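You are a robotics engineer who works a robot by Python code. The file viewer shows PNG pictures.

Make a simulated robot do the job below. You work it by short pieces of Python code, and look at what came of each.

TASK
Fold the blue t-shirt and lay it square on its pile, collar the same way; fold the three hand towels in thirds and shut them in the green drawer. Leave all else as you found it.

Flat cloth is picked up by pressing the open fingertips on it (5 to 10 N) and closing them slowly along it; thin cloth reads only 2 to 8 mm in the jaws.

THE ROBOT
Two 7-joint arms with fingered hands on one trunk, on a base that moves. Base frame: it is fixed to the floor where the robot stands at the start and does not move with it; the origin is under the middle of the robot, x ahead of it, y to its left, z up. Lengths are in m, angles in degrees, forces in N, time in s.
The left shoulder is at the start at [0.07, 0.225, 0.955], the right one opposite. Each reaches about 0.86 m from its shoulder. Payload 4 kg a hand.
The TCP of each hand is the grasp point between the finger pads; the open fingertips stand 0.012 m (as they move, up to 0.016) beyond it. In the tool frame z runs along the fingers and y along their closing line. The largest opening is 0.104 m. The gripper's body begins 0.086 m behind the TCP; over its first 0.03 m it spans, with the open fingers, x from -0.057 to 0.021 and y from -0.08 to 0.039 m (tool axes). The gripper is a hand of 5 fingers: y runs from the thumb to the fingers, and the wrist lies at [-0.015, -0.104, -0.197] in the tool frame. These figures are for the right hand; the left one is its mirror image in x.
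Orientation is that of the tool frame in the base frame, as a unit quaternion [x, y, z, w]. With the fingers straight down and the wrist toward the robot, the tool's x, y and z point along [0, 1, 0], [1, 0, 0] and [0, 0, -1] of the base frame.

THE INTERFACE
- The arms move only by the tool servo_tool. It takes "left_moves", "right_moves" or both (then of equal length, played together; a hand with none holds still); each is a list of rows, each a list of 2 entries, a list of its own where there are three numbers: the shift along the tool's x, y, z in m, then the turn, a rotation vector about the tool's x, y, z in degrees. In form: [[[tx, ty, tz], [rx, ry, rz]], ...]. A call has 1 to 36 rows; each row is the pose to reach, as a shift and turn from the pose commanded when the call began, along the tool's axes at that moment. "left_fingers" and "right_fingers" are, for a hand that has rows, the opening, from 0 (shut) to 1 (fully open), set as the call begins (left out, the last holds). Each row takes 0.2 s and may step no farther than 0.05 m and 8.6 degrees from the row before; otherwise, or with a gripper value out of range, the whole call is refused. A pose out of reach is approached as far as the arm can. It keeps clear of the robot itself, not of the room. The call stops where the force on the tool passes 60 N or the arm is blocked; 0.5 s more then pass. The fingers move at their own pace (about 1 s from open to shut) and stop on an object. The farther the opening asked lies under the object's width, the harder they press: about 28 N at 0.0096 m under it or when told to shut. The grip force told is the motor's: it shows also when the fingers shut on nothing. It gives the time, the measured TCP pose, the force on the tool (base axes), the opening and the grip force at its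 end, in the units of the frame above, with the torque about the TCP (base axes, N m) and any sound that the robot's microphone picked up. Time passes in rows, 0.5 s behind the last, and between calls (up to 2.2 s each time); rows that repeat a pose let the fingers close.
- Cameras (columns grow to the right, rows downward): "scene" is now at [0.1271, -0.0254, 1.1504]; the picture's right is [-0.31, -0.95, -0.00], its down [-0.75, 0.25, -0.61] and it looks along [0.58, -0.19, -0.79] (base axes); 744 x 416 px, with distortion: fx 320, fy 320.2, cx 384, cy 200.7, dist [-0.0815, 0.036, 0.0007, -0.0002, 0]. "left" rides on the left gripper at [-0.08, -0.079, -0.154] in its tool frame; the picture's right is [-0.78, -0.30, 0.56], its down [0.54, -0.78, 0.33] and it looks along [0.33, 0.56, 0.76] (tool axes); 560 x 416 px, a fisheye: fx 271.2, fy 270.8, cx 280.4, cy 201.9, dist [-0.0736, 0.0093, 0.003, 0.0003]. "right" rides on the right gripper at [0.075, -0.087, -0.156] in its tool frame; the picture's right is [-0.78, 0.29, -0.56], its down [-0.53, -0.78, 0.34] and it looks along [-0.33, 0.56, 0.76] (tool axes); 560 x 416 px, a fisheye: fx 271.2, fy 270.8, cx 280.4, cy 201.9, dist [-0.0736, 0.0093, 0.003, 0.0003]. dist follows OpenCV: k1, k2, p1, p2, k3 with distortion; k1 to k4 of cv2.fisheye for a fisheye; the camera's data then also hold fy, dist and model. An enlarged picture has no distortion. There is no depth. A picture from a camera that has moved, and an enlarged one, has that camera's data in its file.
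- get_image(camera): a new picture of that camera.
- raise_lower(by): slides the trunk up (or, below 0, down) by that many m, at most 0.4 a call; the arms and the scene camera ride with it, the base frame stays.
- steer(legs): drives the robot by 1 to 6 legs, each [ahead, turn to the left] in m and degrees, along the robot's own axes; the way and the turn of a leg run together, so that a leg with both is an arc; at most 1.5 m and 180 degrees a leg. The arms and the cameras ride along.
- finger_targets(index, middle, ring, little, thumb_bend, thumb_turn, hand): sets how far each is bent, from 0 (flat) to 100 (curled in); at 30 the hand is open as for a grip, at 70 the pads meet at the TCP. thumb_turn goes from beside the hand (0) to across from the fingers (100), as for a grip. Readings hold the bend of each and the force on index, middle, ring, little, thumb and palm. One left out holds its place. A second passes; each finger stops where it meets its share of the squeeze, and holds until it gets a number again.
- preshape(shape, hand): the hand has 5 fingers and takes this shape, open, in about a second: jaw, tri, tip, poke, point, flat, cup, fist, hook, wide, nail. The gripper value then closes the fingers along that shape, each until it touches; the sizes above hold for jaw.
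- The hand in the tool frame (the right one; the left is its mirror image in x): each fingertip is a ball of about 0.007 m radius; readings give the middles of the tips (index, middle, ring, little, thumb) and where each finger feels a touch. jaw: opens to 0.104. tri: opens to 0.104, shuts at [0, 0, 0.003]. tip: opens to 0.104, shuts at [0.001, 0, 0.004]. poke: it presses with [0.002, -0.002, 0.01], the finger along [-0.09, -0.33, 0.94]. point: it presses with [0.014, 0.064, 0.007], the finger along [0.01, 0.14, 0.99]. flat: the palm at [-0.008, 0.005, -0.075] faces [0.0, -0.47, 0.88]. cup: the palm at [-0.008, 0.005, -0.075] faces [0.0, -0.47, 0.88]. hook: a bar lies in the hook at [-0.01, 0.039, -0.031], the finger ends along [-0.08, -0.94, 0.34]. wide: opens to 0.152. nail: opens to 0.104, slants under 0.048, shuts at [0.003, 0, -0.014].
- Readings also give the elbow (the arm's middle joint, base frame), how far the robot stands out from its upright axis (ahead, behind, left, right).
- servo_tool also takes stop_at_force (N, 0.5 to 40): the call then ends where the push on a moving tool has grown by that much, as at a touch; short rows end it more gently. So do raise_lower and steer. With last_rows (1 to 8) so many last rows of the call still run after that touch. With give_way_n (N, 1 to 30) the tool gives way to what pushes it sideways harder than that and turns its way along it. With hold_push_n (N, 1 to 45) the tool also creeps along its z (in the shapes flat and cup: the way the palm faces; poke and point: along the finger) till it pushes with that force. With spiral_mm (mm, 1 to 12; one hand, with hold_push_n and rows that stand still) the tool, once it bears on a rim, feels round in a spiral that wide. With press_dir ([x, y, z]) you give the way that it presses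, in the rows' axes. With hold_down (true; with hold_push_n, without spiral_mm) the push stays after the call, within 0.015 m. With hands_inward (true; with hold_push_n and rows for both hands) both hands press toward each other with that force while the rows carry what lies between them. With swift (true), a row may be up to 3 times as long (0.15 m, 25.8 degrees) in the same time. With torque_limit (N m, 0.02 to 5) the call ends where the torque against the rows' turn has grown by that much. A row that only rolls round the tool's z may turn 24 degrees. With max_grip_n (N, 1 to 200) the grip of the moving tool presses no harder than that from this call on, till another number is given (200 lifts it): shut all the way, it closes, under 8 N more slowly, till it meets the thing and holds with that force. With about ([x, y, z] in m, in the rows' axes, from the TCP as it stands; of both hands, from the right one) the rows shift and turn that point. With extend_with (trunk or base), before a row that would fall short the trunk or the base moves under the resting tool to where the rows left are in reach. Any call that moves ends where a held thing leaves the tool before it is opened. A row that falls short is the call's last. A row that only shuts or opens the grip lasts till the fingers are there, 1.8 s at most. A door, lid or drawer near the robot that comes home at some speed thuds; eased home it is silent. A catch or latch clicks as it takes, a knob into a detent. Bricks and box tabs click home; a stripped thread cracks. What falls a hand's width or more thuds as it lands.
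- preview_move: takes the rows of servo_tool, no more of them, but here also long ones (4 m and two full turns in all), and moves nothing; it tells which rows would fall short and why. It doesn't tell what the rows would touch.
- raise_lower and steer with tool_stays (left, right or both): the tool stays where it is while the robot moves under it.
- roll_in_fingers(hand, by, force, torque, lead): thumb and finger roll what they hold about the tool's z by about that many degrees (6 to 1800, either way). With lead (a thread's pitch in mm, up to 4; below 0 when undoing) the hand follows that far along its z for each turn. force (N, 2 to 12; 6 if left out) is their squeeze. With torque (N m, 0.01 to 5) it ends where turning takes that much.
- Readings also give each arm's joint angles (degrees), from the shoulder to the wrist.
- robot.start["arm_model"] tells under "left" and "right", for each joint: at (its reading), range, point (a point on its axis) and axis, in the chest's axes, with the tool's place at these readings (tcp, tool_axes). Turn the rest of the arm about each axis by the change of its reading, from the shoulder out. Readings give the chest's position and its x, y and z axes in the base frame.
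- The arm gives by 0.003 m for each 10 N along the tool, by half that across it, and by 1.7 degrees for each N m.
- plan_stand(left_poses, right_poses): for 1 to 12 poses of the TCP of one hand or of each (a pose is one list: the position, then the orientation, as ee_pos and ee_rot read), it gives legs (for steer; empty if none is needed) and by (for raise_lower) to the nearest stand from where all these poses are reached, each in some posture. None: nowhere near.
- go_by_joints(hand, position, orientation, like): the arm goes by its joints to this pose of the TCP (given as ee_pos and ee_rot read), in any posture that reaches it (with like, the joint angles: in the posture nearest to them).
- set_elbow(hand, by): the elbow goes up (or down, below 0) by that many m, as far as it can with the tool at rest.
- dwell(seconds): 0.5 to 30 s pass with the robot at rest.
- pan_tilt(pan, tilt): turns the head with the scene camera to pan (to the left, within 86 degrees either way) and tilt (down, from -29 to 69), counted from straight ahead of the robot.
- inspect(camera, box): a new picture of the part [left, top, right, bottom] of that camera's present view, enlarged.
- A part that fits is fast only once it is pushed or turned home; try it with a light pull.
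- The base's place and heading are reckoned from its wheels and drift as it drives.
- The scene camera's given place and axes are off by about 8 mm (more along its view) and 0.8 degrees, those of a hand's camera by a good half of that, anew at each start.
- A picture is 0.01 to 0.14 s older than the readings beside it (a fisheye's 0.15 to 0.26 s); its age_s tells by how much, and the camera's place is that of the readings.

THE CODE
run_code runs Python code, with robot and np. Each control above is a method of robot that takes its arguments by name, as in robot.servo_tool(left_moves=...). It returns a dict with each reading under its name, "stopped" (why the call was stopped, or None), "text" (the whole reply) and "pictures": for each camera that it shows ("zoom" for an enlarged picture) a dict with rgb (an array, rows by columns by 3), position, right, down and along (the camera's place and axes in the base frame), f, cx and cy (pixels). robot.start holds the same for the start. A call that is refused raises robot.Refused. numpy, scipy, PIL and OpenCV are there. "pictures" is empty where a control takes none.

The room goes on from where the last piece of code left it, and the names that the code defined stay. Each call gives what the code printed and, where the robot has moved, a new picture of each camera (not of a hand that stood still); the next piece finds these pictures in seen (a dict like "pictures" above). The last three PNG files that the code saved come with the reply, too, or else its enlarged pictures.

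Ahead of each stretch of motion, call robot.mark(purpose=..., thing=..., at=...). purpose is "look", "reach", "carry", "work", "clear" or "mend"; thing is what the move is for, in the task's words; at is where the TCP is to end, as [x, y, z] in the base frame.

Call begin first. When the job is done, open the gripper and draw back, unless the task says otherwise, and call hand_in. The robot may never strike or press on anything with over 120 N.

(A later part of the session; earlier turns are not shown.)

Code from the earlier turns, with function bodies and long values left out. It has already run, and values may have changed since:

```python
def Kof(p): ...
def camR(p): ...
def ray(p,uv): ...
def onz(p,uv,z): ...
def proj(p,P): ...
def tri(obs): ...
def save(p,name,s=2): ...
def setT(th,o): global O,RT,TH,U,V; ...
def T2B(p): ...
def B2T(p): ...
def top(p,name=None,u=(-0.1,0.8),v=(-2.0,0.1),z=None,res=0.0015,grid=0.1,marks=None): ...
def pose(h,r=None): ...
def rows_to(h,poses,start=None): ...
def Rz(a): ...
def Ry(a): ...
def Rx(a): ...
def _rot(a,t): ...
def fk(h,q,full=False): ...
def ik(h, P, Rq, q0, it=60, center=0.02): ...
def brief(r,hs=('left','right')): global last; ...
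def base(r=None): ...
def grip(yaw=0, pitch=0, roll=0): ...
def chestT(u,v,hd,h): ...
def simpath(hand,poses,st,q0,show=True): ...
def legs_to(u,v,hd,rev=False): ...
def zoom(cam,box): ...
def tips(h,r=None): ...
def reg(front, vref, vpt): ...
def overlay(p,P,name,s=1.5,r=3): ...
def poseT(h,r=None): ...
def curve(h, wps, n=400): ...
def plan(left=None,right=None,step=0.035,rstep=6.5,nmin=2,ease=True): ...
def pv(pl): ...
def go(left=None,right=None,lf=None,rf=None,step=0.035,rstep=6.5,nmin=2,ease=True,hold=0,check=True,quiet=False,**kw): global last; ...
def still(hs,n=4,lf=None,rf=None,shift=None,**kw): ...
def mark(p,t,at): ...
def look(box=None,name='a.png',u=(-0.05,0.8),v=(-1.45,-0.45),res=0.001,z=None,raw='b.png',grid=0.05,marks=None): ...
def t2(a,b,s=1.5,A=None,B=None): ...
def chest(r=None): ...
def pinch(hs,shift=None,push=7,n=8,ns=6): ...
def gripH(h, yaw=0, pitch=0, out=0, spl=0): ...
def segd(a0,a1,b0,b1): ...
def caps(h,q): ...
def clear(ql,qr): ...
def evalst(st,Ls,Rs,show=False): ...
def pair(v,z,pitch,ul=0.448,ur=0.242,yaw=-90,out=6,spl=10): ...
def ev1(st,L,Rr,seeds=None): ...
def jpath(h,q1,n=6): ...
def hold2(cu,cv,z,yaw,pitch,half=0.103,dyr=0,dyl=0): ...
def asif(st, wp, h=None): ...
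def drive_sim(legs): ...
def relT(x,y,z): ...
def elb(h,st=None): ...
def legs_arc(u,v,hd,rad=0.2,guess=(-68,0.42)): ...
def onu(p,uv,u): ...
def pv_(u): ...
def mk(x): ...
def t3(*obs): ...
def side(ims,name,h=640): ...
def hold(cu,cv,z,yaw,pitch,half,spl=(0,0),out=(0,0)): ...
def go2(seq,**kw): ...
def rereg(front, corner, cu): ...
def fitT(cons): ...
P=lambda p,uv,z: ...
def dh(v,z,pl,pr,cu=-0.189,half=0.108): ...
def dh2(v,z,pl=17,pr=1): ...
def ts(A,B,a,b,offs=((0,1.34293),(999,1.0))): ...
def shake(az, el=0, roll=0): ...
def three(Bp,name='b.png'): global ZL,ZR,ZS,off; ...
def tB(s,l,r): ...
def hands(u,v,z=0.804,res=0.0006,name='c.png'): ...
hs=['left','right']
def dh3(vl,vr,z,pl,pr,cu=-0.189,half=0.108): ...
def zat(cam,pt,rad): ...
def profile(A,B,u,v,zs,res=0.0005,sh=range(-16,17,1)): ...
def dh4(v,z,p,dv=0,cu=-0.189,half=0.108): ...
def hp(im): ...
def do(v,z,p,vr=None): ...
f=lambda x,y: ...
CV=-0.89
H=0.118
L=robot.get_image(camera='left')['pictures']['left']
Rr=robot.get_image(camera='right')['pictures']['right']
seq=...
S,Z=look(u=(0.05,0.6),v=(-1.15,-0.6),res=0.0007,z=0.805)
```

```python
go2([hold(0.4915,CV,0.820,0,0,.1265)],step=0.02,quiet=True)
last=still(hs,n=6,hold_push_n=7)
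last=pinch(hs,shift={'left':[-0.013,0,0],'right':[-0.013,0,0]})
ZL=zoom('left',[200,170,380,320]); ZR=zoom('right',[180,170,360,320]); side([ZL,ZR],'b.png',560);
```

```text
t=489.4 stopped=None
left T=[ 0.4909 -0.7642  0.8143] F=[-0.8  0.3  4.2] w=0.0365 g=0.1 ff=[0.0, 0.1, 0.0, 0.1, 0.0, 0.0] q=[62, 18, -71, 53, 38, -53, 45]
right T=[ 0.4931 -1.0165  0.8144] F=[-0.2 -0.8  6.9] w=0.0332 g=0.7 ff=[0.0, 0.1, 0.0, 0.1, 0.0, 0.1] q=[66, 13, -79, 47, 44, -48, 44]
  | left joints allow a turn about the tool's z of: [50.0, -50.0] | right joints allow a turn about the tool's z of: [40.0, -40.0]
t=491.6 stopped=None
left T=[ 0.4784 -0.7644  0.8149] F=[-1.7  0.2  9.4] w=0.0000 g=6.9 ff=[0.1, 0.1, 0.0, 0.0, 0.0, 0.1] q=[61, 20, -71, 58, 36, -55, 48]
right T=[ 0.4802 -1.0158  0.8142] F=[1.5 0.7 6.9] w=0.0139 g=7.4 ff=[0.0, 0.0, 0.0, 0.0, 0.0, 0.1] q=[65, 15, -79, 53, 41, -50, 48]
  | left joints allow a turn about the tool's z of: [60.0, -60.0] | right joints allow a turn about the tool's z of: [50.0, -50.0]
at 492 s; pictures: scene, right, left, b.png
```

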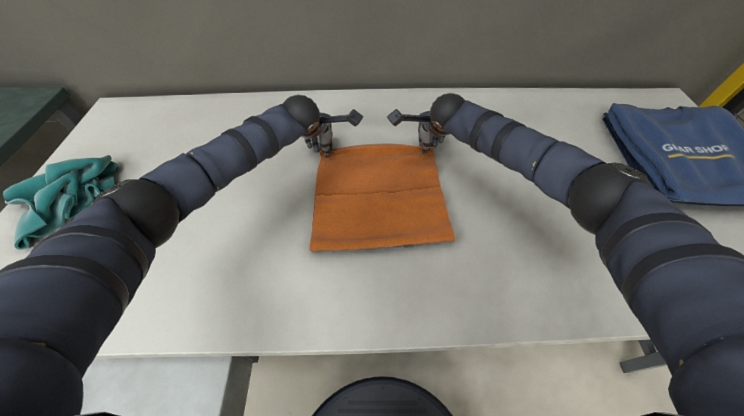

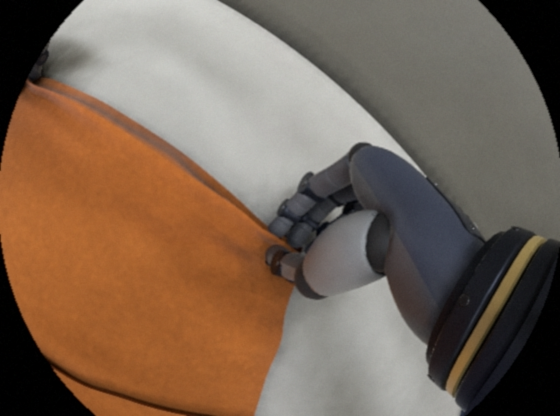

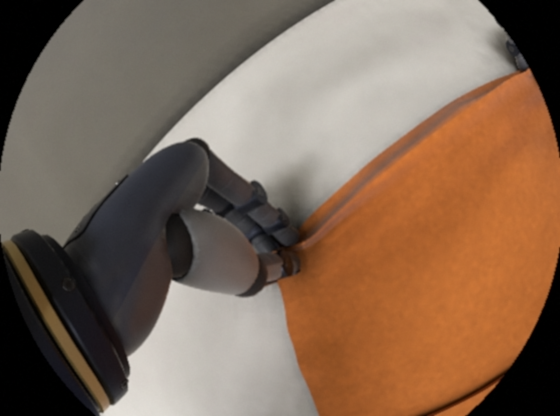

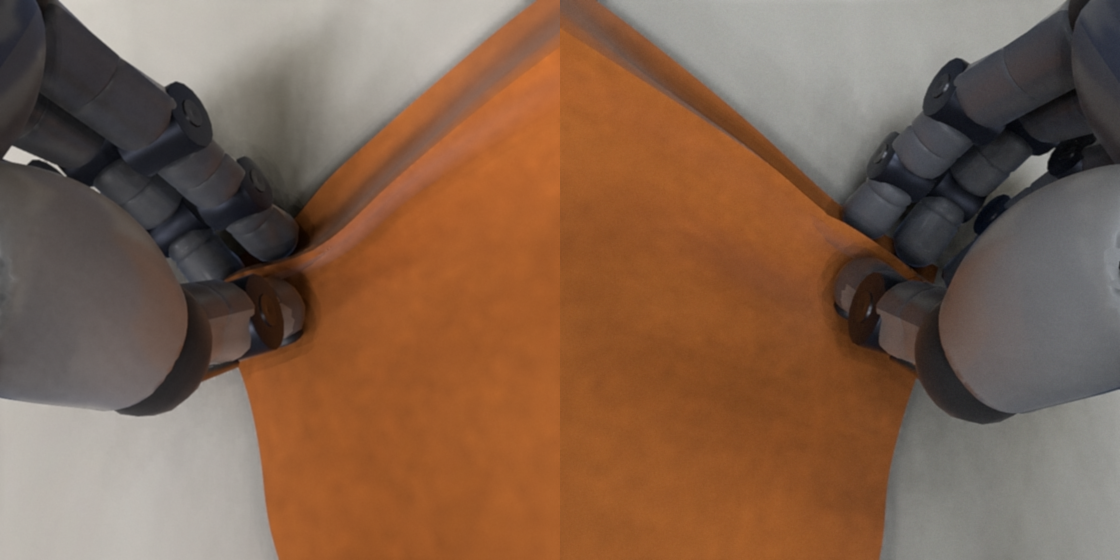

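```python
last=still(hs,n=4,lf=0,rf=0,hold_push_n=6,max_grip_n=28)
ZR=zoom('right',[225,195,325,295]); ZL=zoom('left',[470,20,550,100]); side([ZR,ZL],'b.png',700);
```

```text
t=493.2 stopped=None
left T=[ 0.4782 -0.7647  0.8152] F=[-2.7 -0.6  5.5] w=0.0000 g=28.0 ff=[0.1, 0.0, 0.0, 0.1, 0.1, 0.1] q=[61, 20, -71, 58, 36, -55, 47]
right T=[ 0.4792 -1.0151  0.814 ] F=[1.4 2.4 5.5] w=0.0073 g=28.1 ff=[0.0, 0.0, 0.0, 0.2, 0.1, 0.0] q=[65, 15, -79, 53, 41, -50, 48]
  | left joints allow a turn about the tool's z of: [60.0, -60.0] | right joints allow a turn about the tool's z of: [50.0, -50.0]
at 493 s; pictures: scene, right, b.png
```

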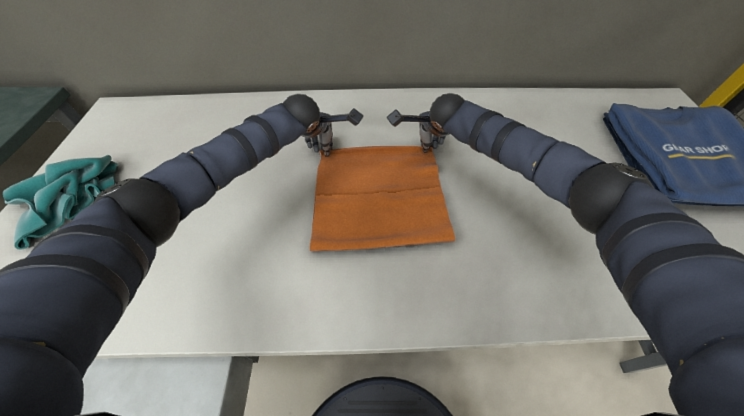

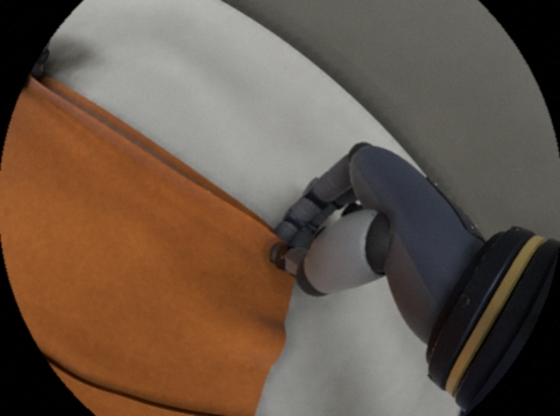

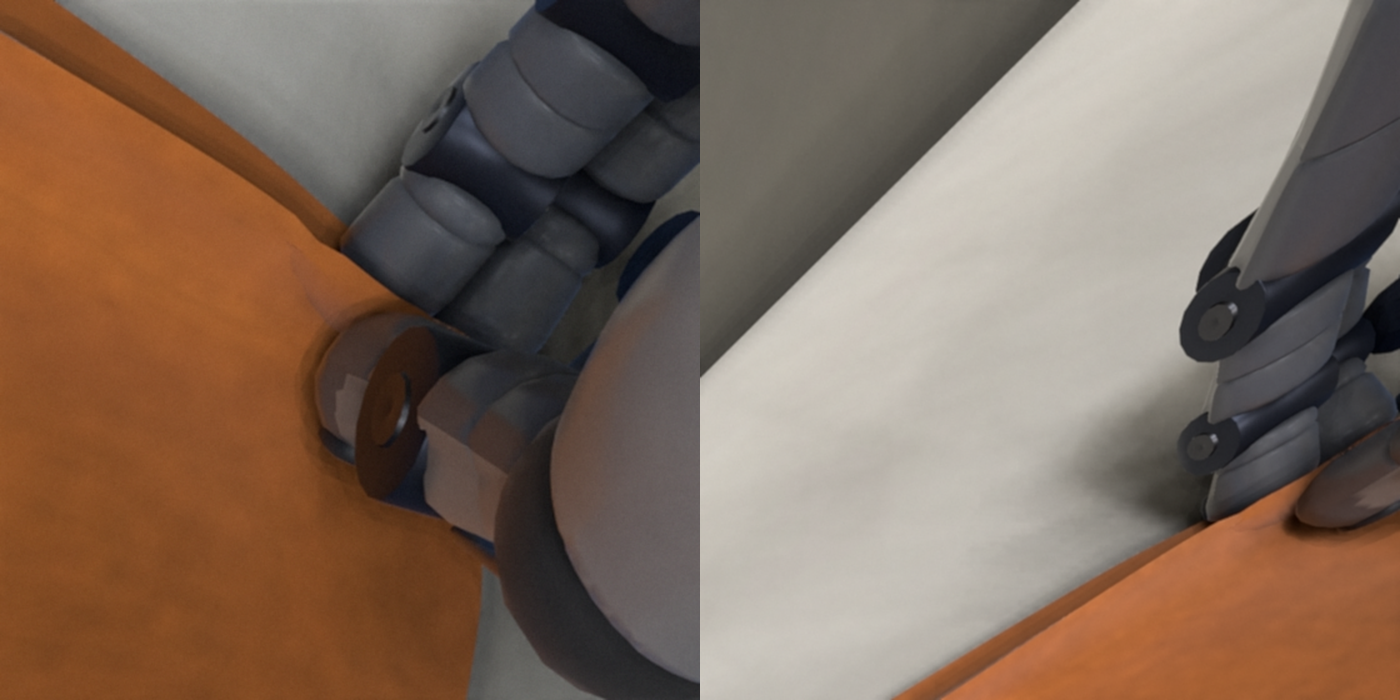

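```python
mark('work','orange hand towel',[0.248,-0.765,0.846])
h2=0.1255
seq=[hold(0.462,CV,0.860,0.3,0,h2),hold(0.412,CV-0.001,0.897,1,5,h2),hold(0.355,CV-0.002,0.907,1.5,14,h2),hold(0.297,CV-0.003,0.885,2,25,h2),hold(0.256,CV-0.004,0.849,2.3,34,h2)]
go2(seq,lf=0,rf=0,max_grip_n=28,step=0.025)
S,Z=look(u=(0.1,0.5),v=(-1.1,-0.68),res=0.0006,z=0.81)
hands((0.15,0.45),(-1.1,-0.68),z=0.81)
```

```text
t=497.0 stopped=None
left T=[ 0.251  -0.7675  0.8462] F=[-0.2 -1.   1.7] w=0.0000 g=28.2 ff=[0.0, 0.1, 0.0, 0.1, 0.1, 0.1] q=[35, 43, -84, 122, -32, -82, 93]
right T=[ 0.2609 -1.0212  0.8459] F=[-1.2  4.5 -0.8] w=0.0044 g=27.7 ff=[0.1, 0.0, 0.0, 0.1, 0.0, 0.0] q=[42, 44, -88, 120, -28, -72, 94]
  | left joints allow a turn about the tool's z of: [110.0, -100.0] | right joints allow a turn about the tool's z of: [110.0, -100.0]
at 497 s; pictures: scene, right, left, a.png, b.png, c.png
```

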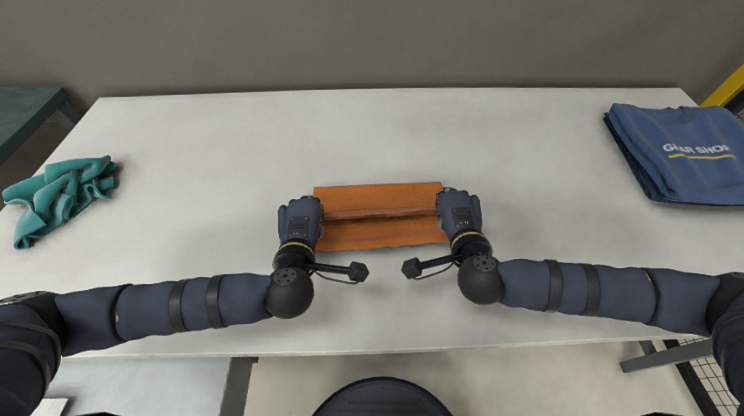

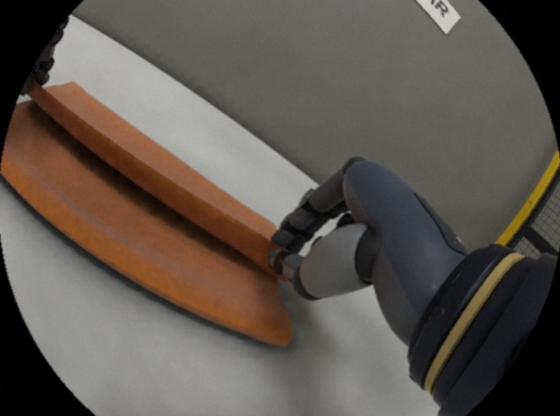

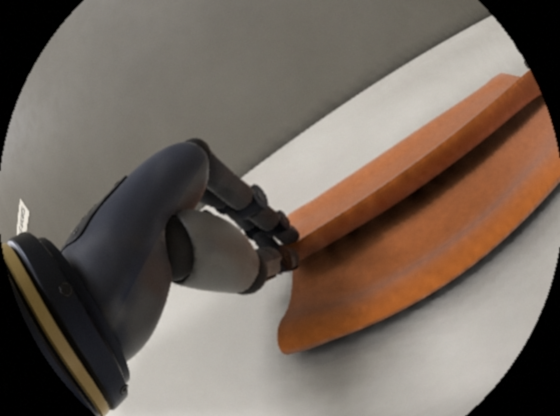

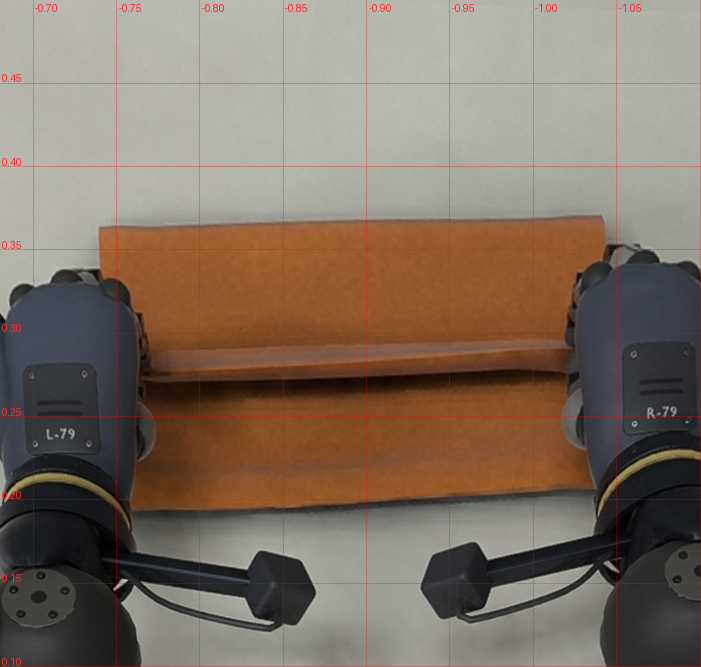

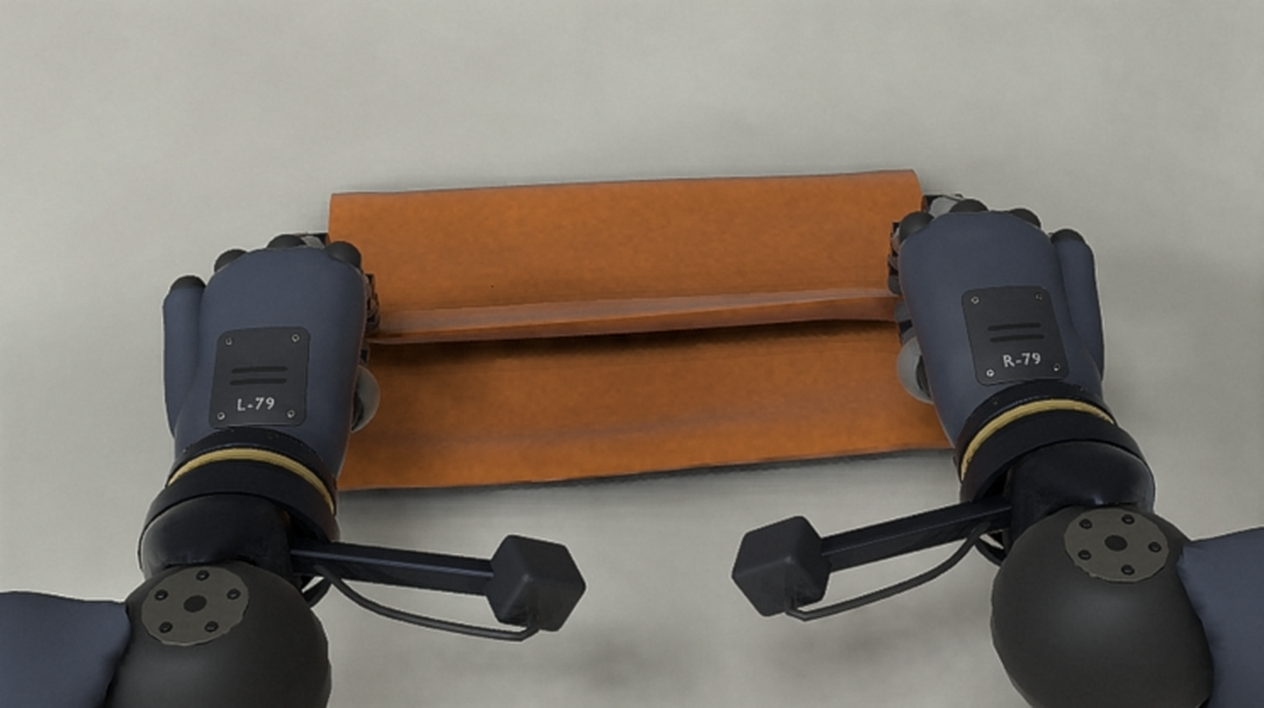

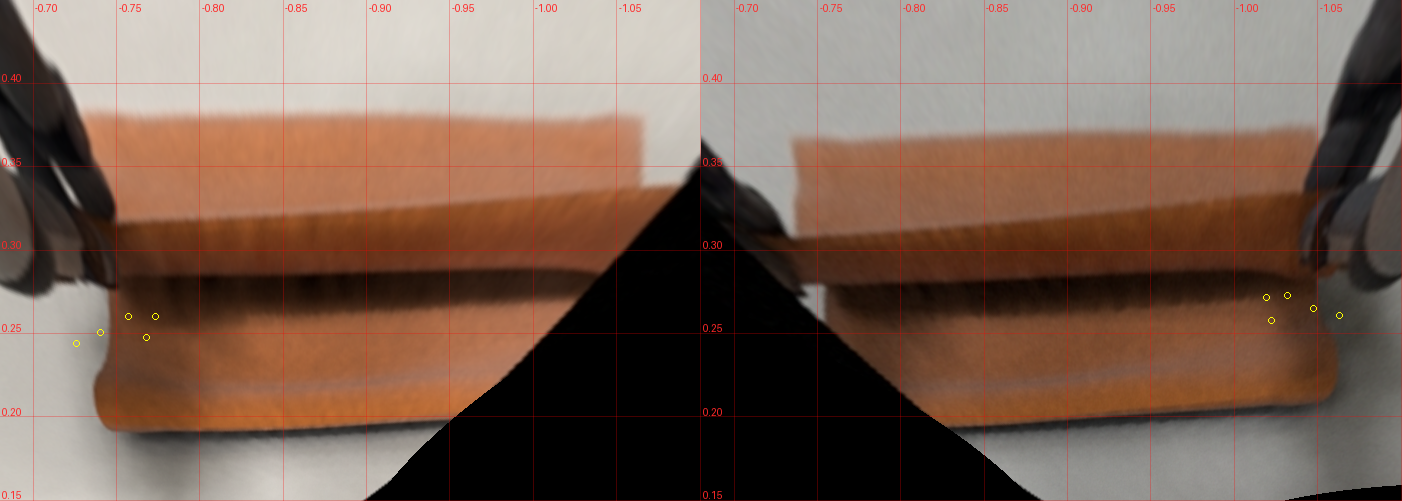

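```python
go2([hold(0.250,CV-0.004,0.846,4.4,34,h2)],step=0.006,quiet=True)
mark('clear','orange hand towel',[0.21,-0.785,0.88])
seq=[hold(0.24,CV-0.004,0.847,4.4,34,h2),hold(0.214,CV-0.005,0.850,4.2,32,h2),hold(0.192,CV-0.005,0.868,3.6,24,.122,(1,1)),hold(0.20,CV-0.005,0.885,3,12,.112,(4,4))]
go2(seq,lf=0.3,rf=0.3,step=0.014,rstep=6)
S,Z=look(u=(0.1,0.5),v=(-1.12,-0.67),res=0.0006,z=0.81)
hands((0.15,0.42),(-1.1,-0.68),z=0.812)
```

```text
t=500.1 stopped=None
left T=[ 0.1939 -0.7833  0.8848] F=[-0.6  0.4  1.7] w=0.0322 g=0.0 ff=[0.1, 0.1, 0.0, 0.0, 0.0, 0.0] q=[41, 42, -74, 135, 2, -94, 78]
right T=[ 0.2059 -1.0061  0.8852] F=[-1.7  2.1 -2. ] w=0.0330 g=0.1 ff=[0.1, 0.0, 0.0, 0.0, 0.1, 0.0] q=[51, 46, -82, 132, 8, -81, 78]
  | left joints allow a turn about the tool's z of: [300.0, -60.0] | right joints allow a turn about the tool's z of: [40.0, -270.0]
at 500 s; pictures: scene, right, left, a.png, b.png, c.png
```

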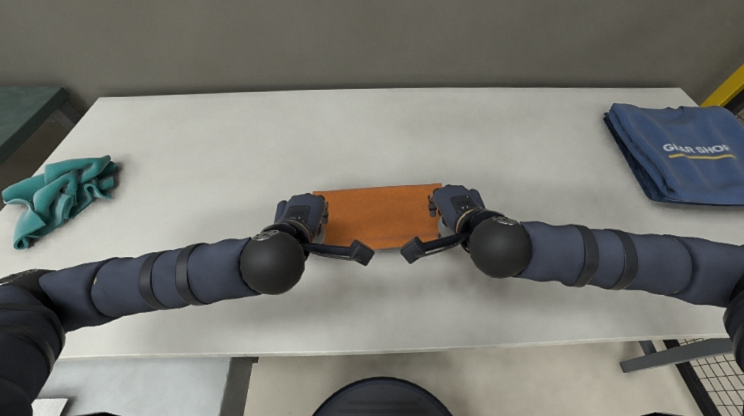

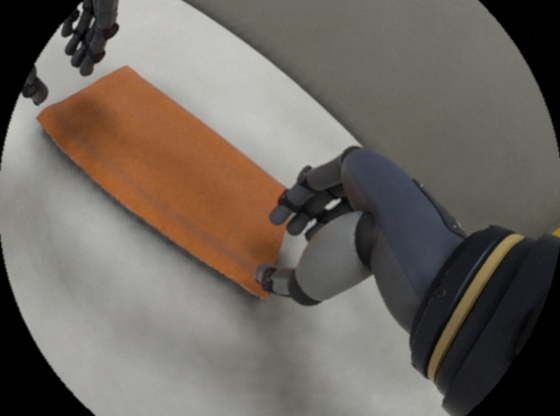

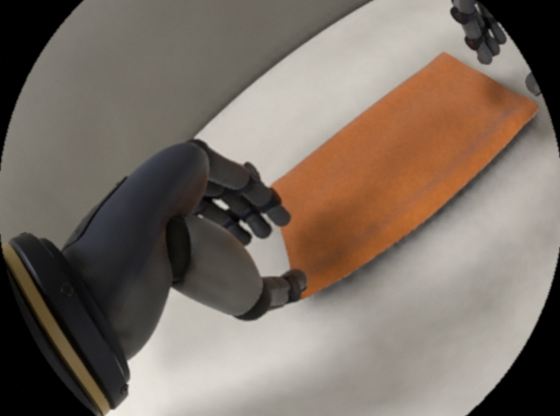

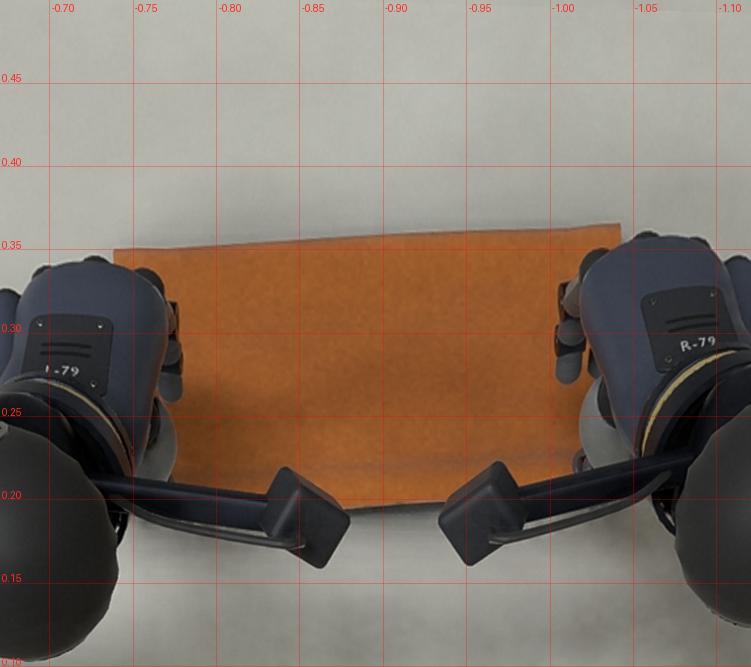

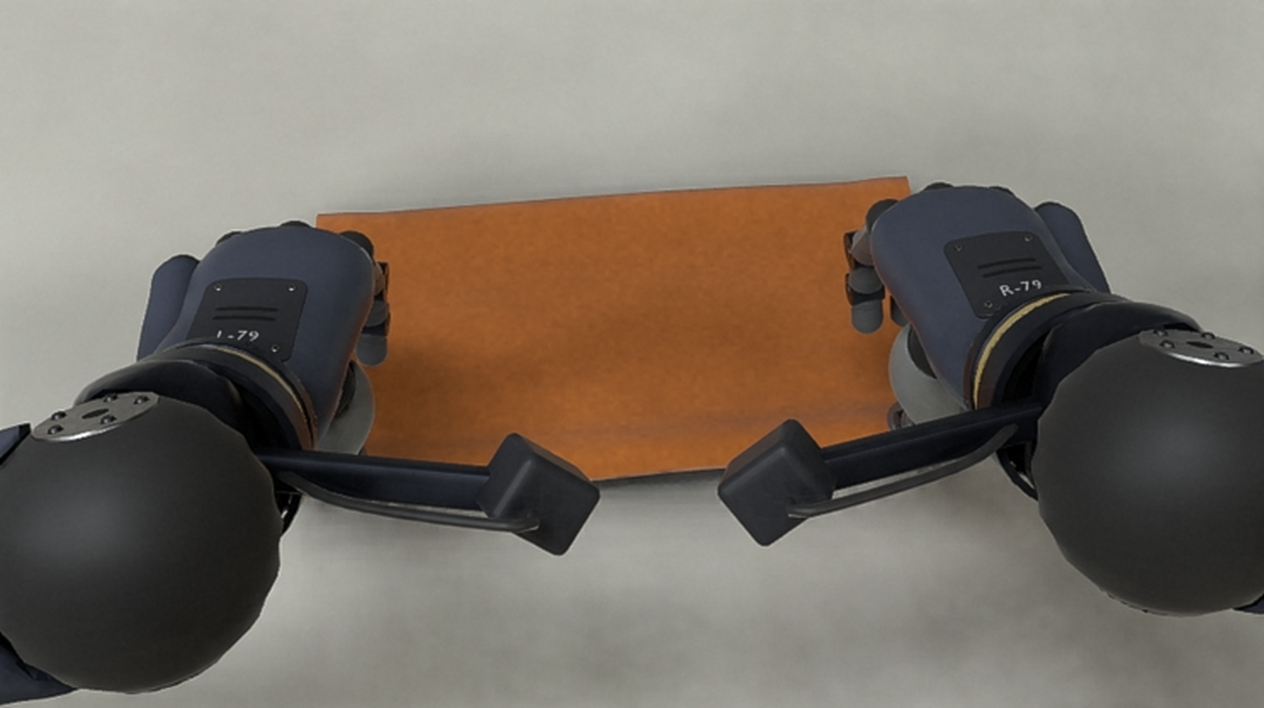

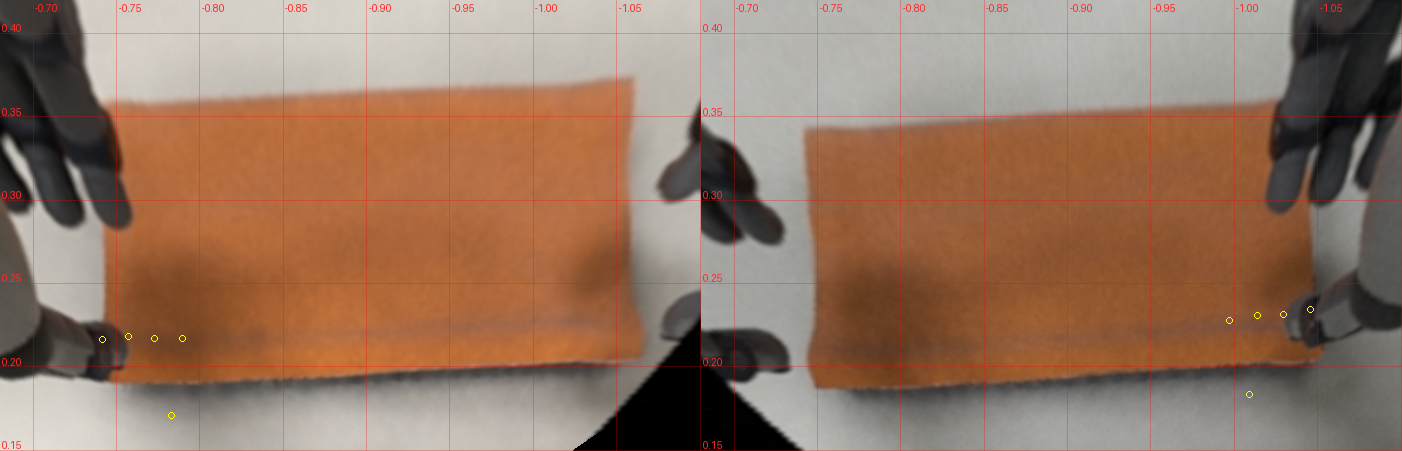

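```python
mark('reach','orange hand towel',[0.2,-0.787,0.824])
go2([hold(0.1985+0.006,-0.895,0.826,3,9,.1085,(4,4))],lf=0.41,rf=0.41,step=0.015,quiet=True)
last=still(hs,n=7,hold_push_n=7)
ZL0=zoom('left',[200,150,420,330]); ZR0=zoom('right',[140,150,360,330]); side([ZL0,ZR0],'a.png',600)
last=pinch(hs,shift={'left':[0.018,0.001,0],'right':[0.018,0.001,0]})
ZL=zoom('left',[200,150,420,330]); ZR=zoom('right',[140,150,360,330]); side([ZL,ZR],'b.png',600);
```

```text
t=503.3 stopped=None
left T=[ 0.1991 -0.7857  0.8194] F=[-1.8 -0.2  3.1] w=0.0421 g=0.1 ff=[0.1, 0.0, 0.0, 0.1, 0.1, 0.0] q=[37, 41, -78, 126, -1, -85, 81]
right T=[ 0.2119 -1.0035  0.8179] F=[-3.1  0.8  8. ] w=0.0416 g=0.0 ff=[0.0, 0.0, 0.1, 0.1, 7.0, 0.0] q=[46, 43, -86, 123, 4, -74, 80]
  | left joints allow a turn about the tool's z of: [290.0, -40.0] | right joints allow a turn about the tool's z of: [50.0, -70.0]
t=505.4 stopped=None
left T=[ 0.2191 -0.7861  0.8188] F=[ 0.5 -2.7  8.1] w=0.0000 g=7.5 ff=[0.1, 0.1, 0.1, 0.0, 0.0, 0.0] q=[38, 41, -76, 123, 0, -82, 80]
right T=[ 0.2308 -1.0018  0.8195] F=[-0.9  2.5  5.5] w=0.0060 g=6.7 ff=[0.0, 0.0, 0.0, 0.0, 0.1, 0.0] q=[48, 42, -84, 120, 5, -72, 78]
  | left joints allow a turn about the tool's z of: [80.0, -70.0] | right joints allow a turn about the tool's z of: [60.0, -70.0]
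at 506 s; pictures: scene, right, left, a.png, b.png
```

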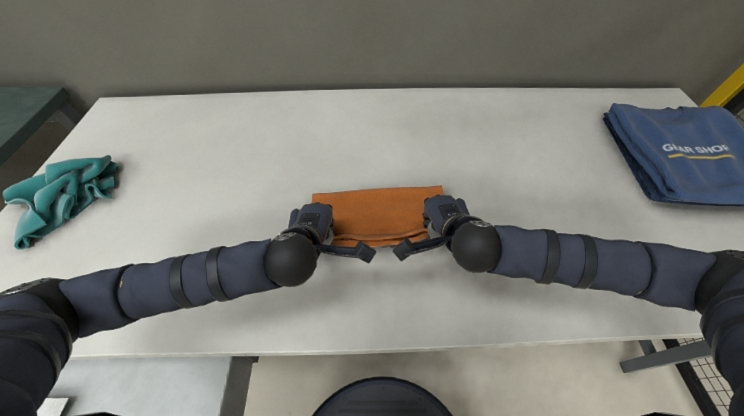

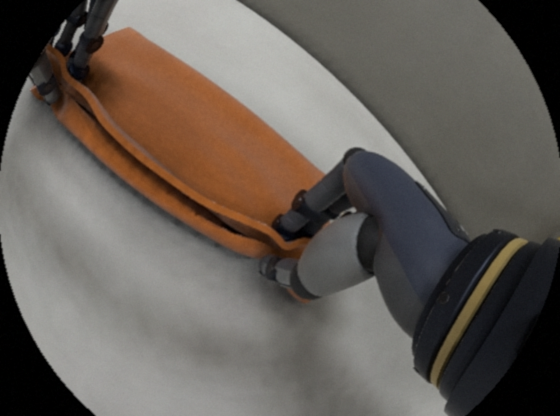

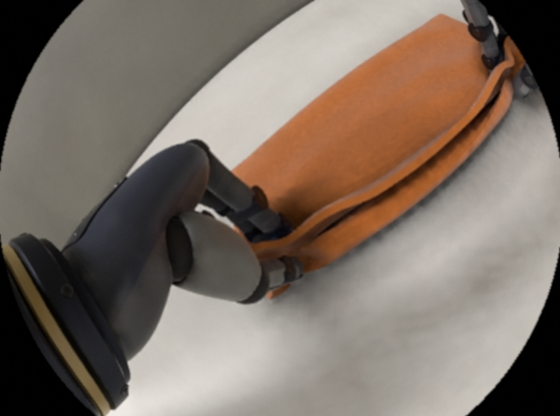

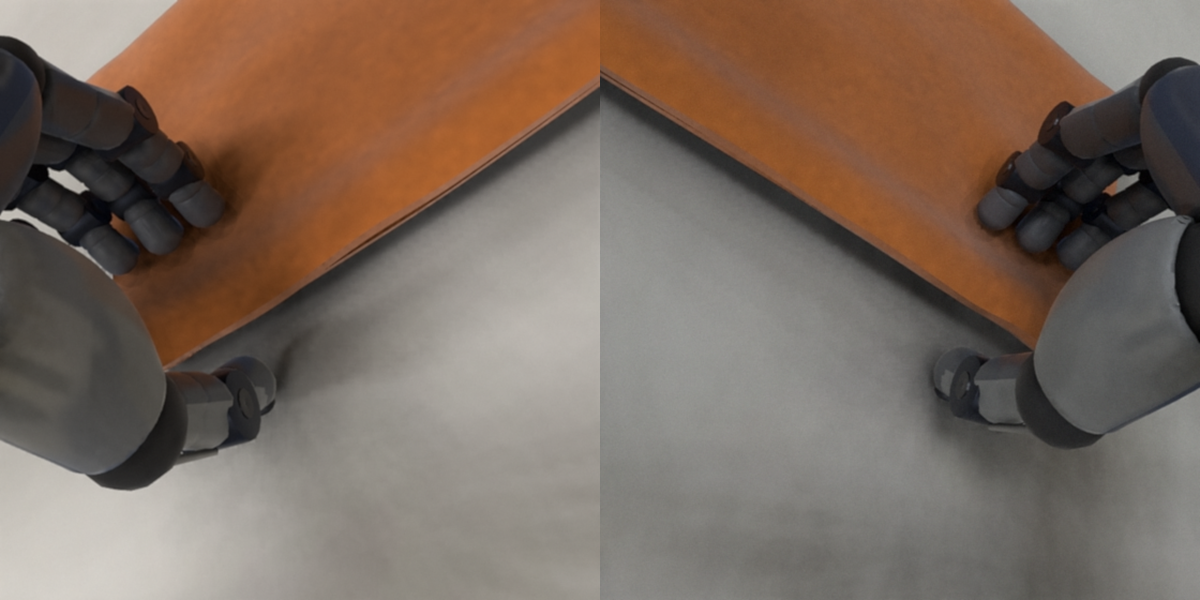

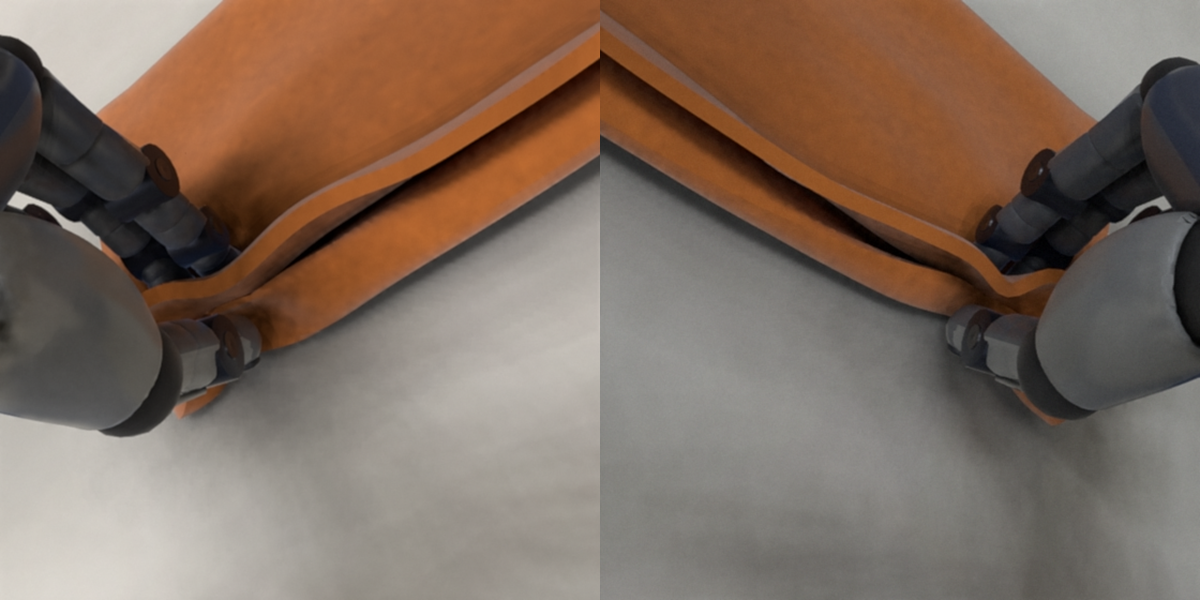

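```python
mark('carry','orange hand towel',[-0.297,-0.53,0.667])
seq=[hold(0.228,-0.894,0.85,3,9,.108,(4,4)),hold(0.25,-0.897,0.91,2,7,.108,(4,4)),hold(0.265,-0.915,0.965,0,4,.108,(4,4)),hold(0.265,-0.94,0.99,-1.7,3,.108,(4,4))]
go2(seq,lf=0,rf=0,max_grip_n=28,step=0.02)
ZL=zoom('left',[250,100,500,330]); ZR=zoom('right',[60,100,310,330]); side([ZL,ZR],'b.png',600)
ZS=zoom('scene',[300,100,540,250]); save(ZS,'a.png',1.7)
```

```text
t=508.7 stopped=None
left T=[ 0.2685 -0.8317  0.9858] F=[ 0.2  0.1 -0.7] w=0.0000 g=27.5 ff=[0.1, 0.0, 0.1, 0.0, 0.0, 0.0] q=[60, 30, -62, 121, 33, -100, 65]
right T=[ 0.2629 -1.0485  0.9853] F=[-0.8  1.4 -1.5] w=0.0000 g=27.6 ff=[0.0, 0.0, 0.0, 0.0, 0.1, 0.1] q=[67, 47, -69, 125, 43, -86, 67]
  | left joints allow a turn about the tool's z of: [230.0, -100.0] | right joints allow a turn about the tool's z of: [100.0, -230.0]
at 510 s; pictures: scene, right, left, b.png, a.png
```

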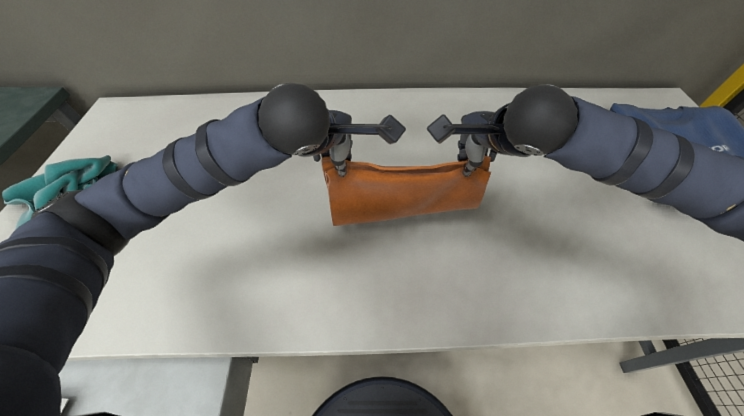

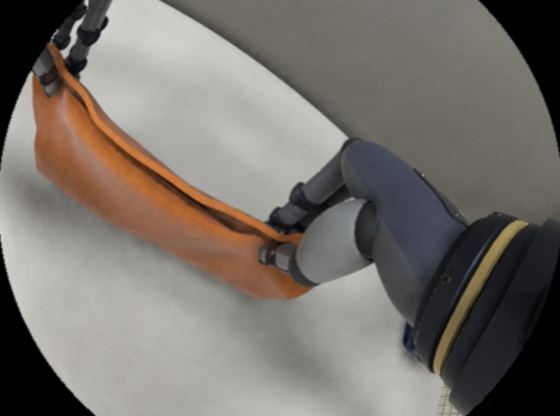

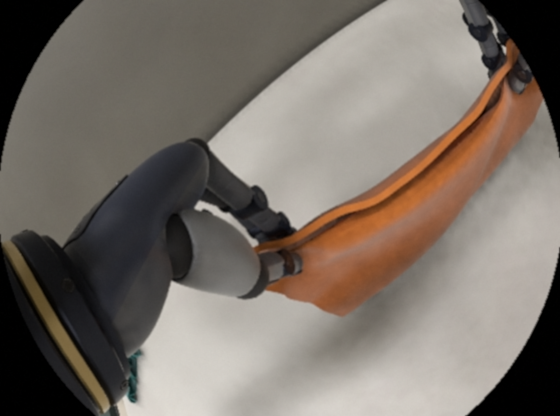

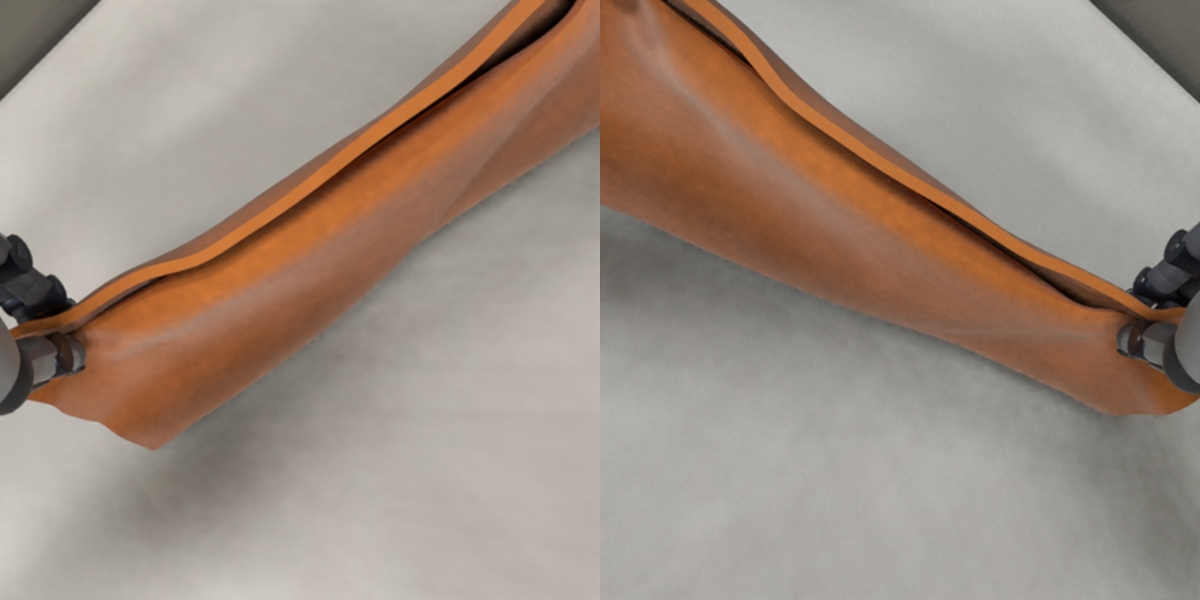

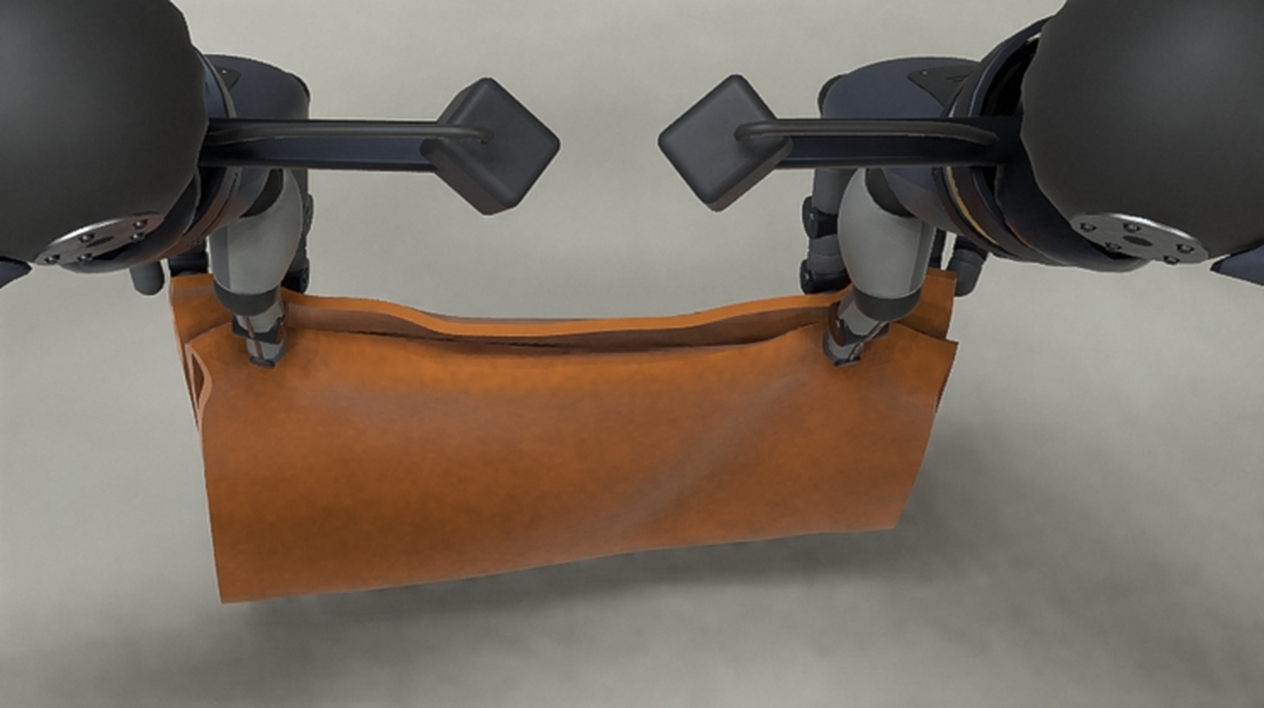

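```python
r=robot.steer(legs=[[0.0,float(89.5-base()[2])]]); last=r; brief(r,('left','right')); print(base())
S=robot.get_image(camera='scene')['pictures']['scene']; save(S,'a.png',1.8)
```

```text
t=515.2 stopped=None
left T=[-0.2916 -0.3776  0.9853] F=[ 2.  -0.4  1.1] w=0.0000 g=27.9 ff=[0.1, 0.0, 0.1, 0.0, 0.0, 0.0] q=[60, 30, -62, 121, 33, -99, 66]
right T=[-0.0747 -0.3842  0.9851] F=[-2.3 -0.5 -1.7] w=0.0000 g=27.8 ff=[0.0, 0.0, 0.0, 0.0, 0.0, 0.1] q=[67, 47, -69, 125, 42, -86, 67]
[-0.2373 -0.8828 87.9073]
at 516 s; pictures: scene, right, left, a.png
```

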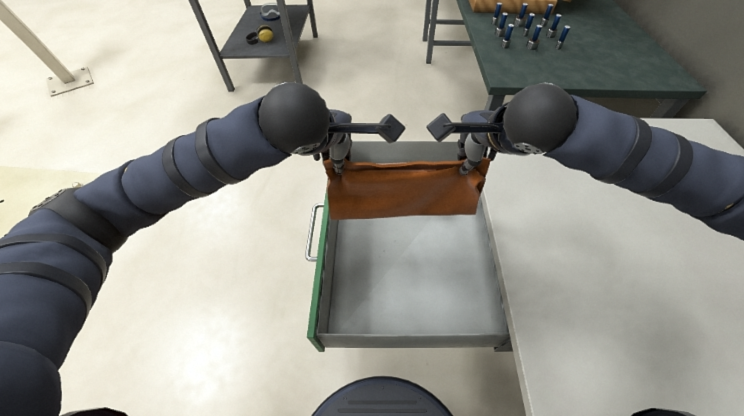

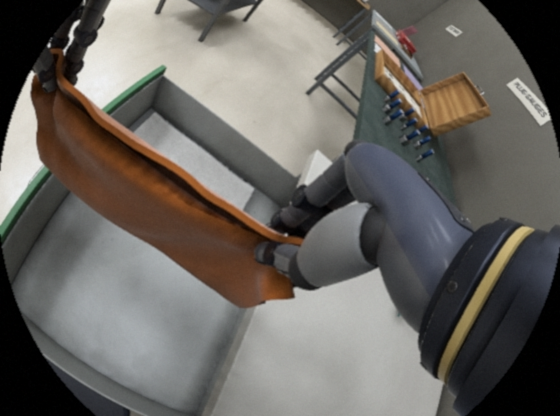

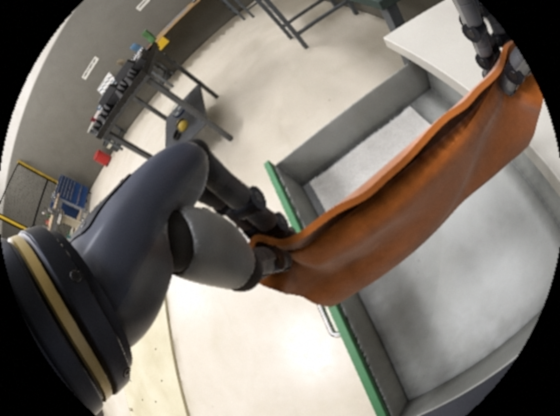

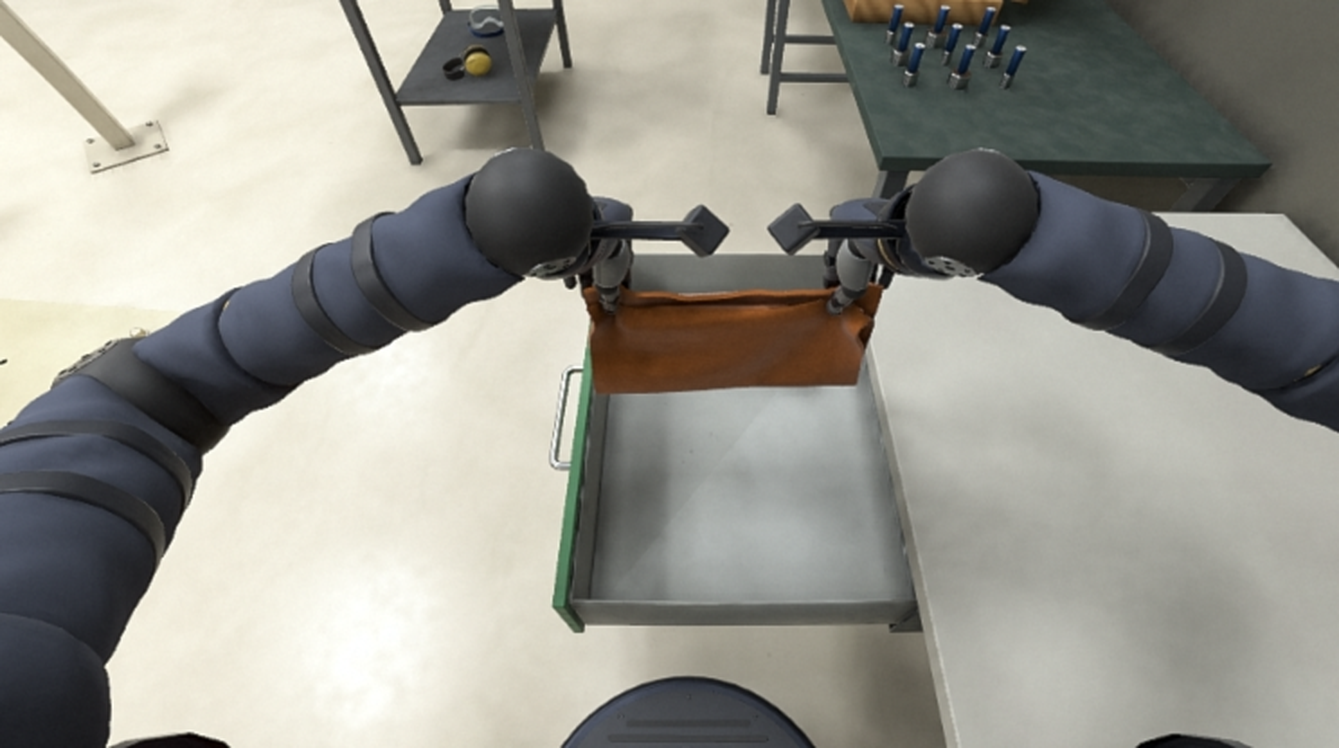

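```python
Za=zoom('scene',[295,300,375,360]);Zb=zoom('scene',[475,320,555,410]);Zc=zoom('scene',[690,100,743,140])
off=side([Za,Zb],'a.png',520); save(Zc,'b.png',1);print(off)
```

```text
[(0, 1.2470023980815348), (927, 1.2470023980815348)]
at 516 s; pictures: a.png, b.png
```

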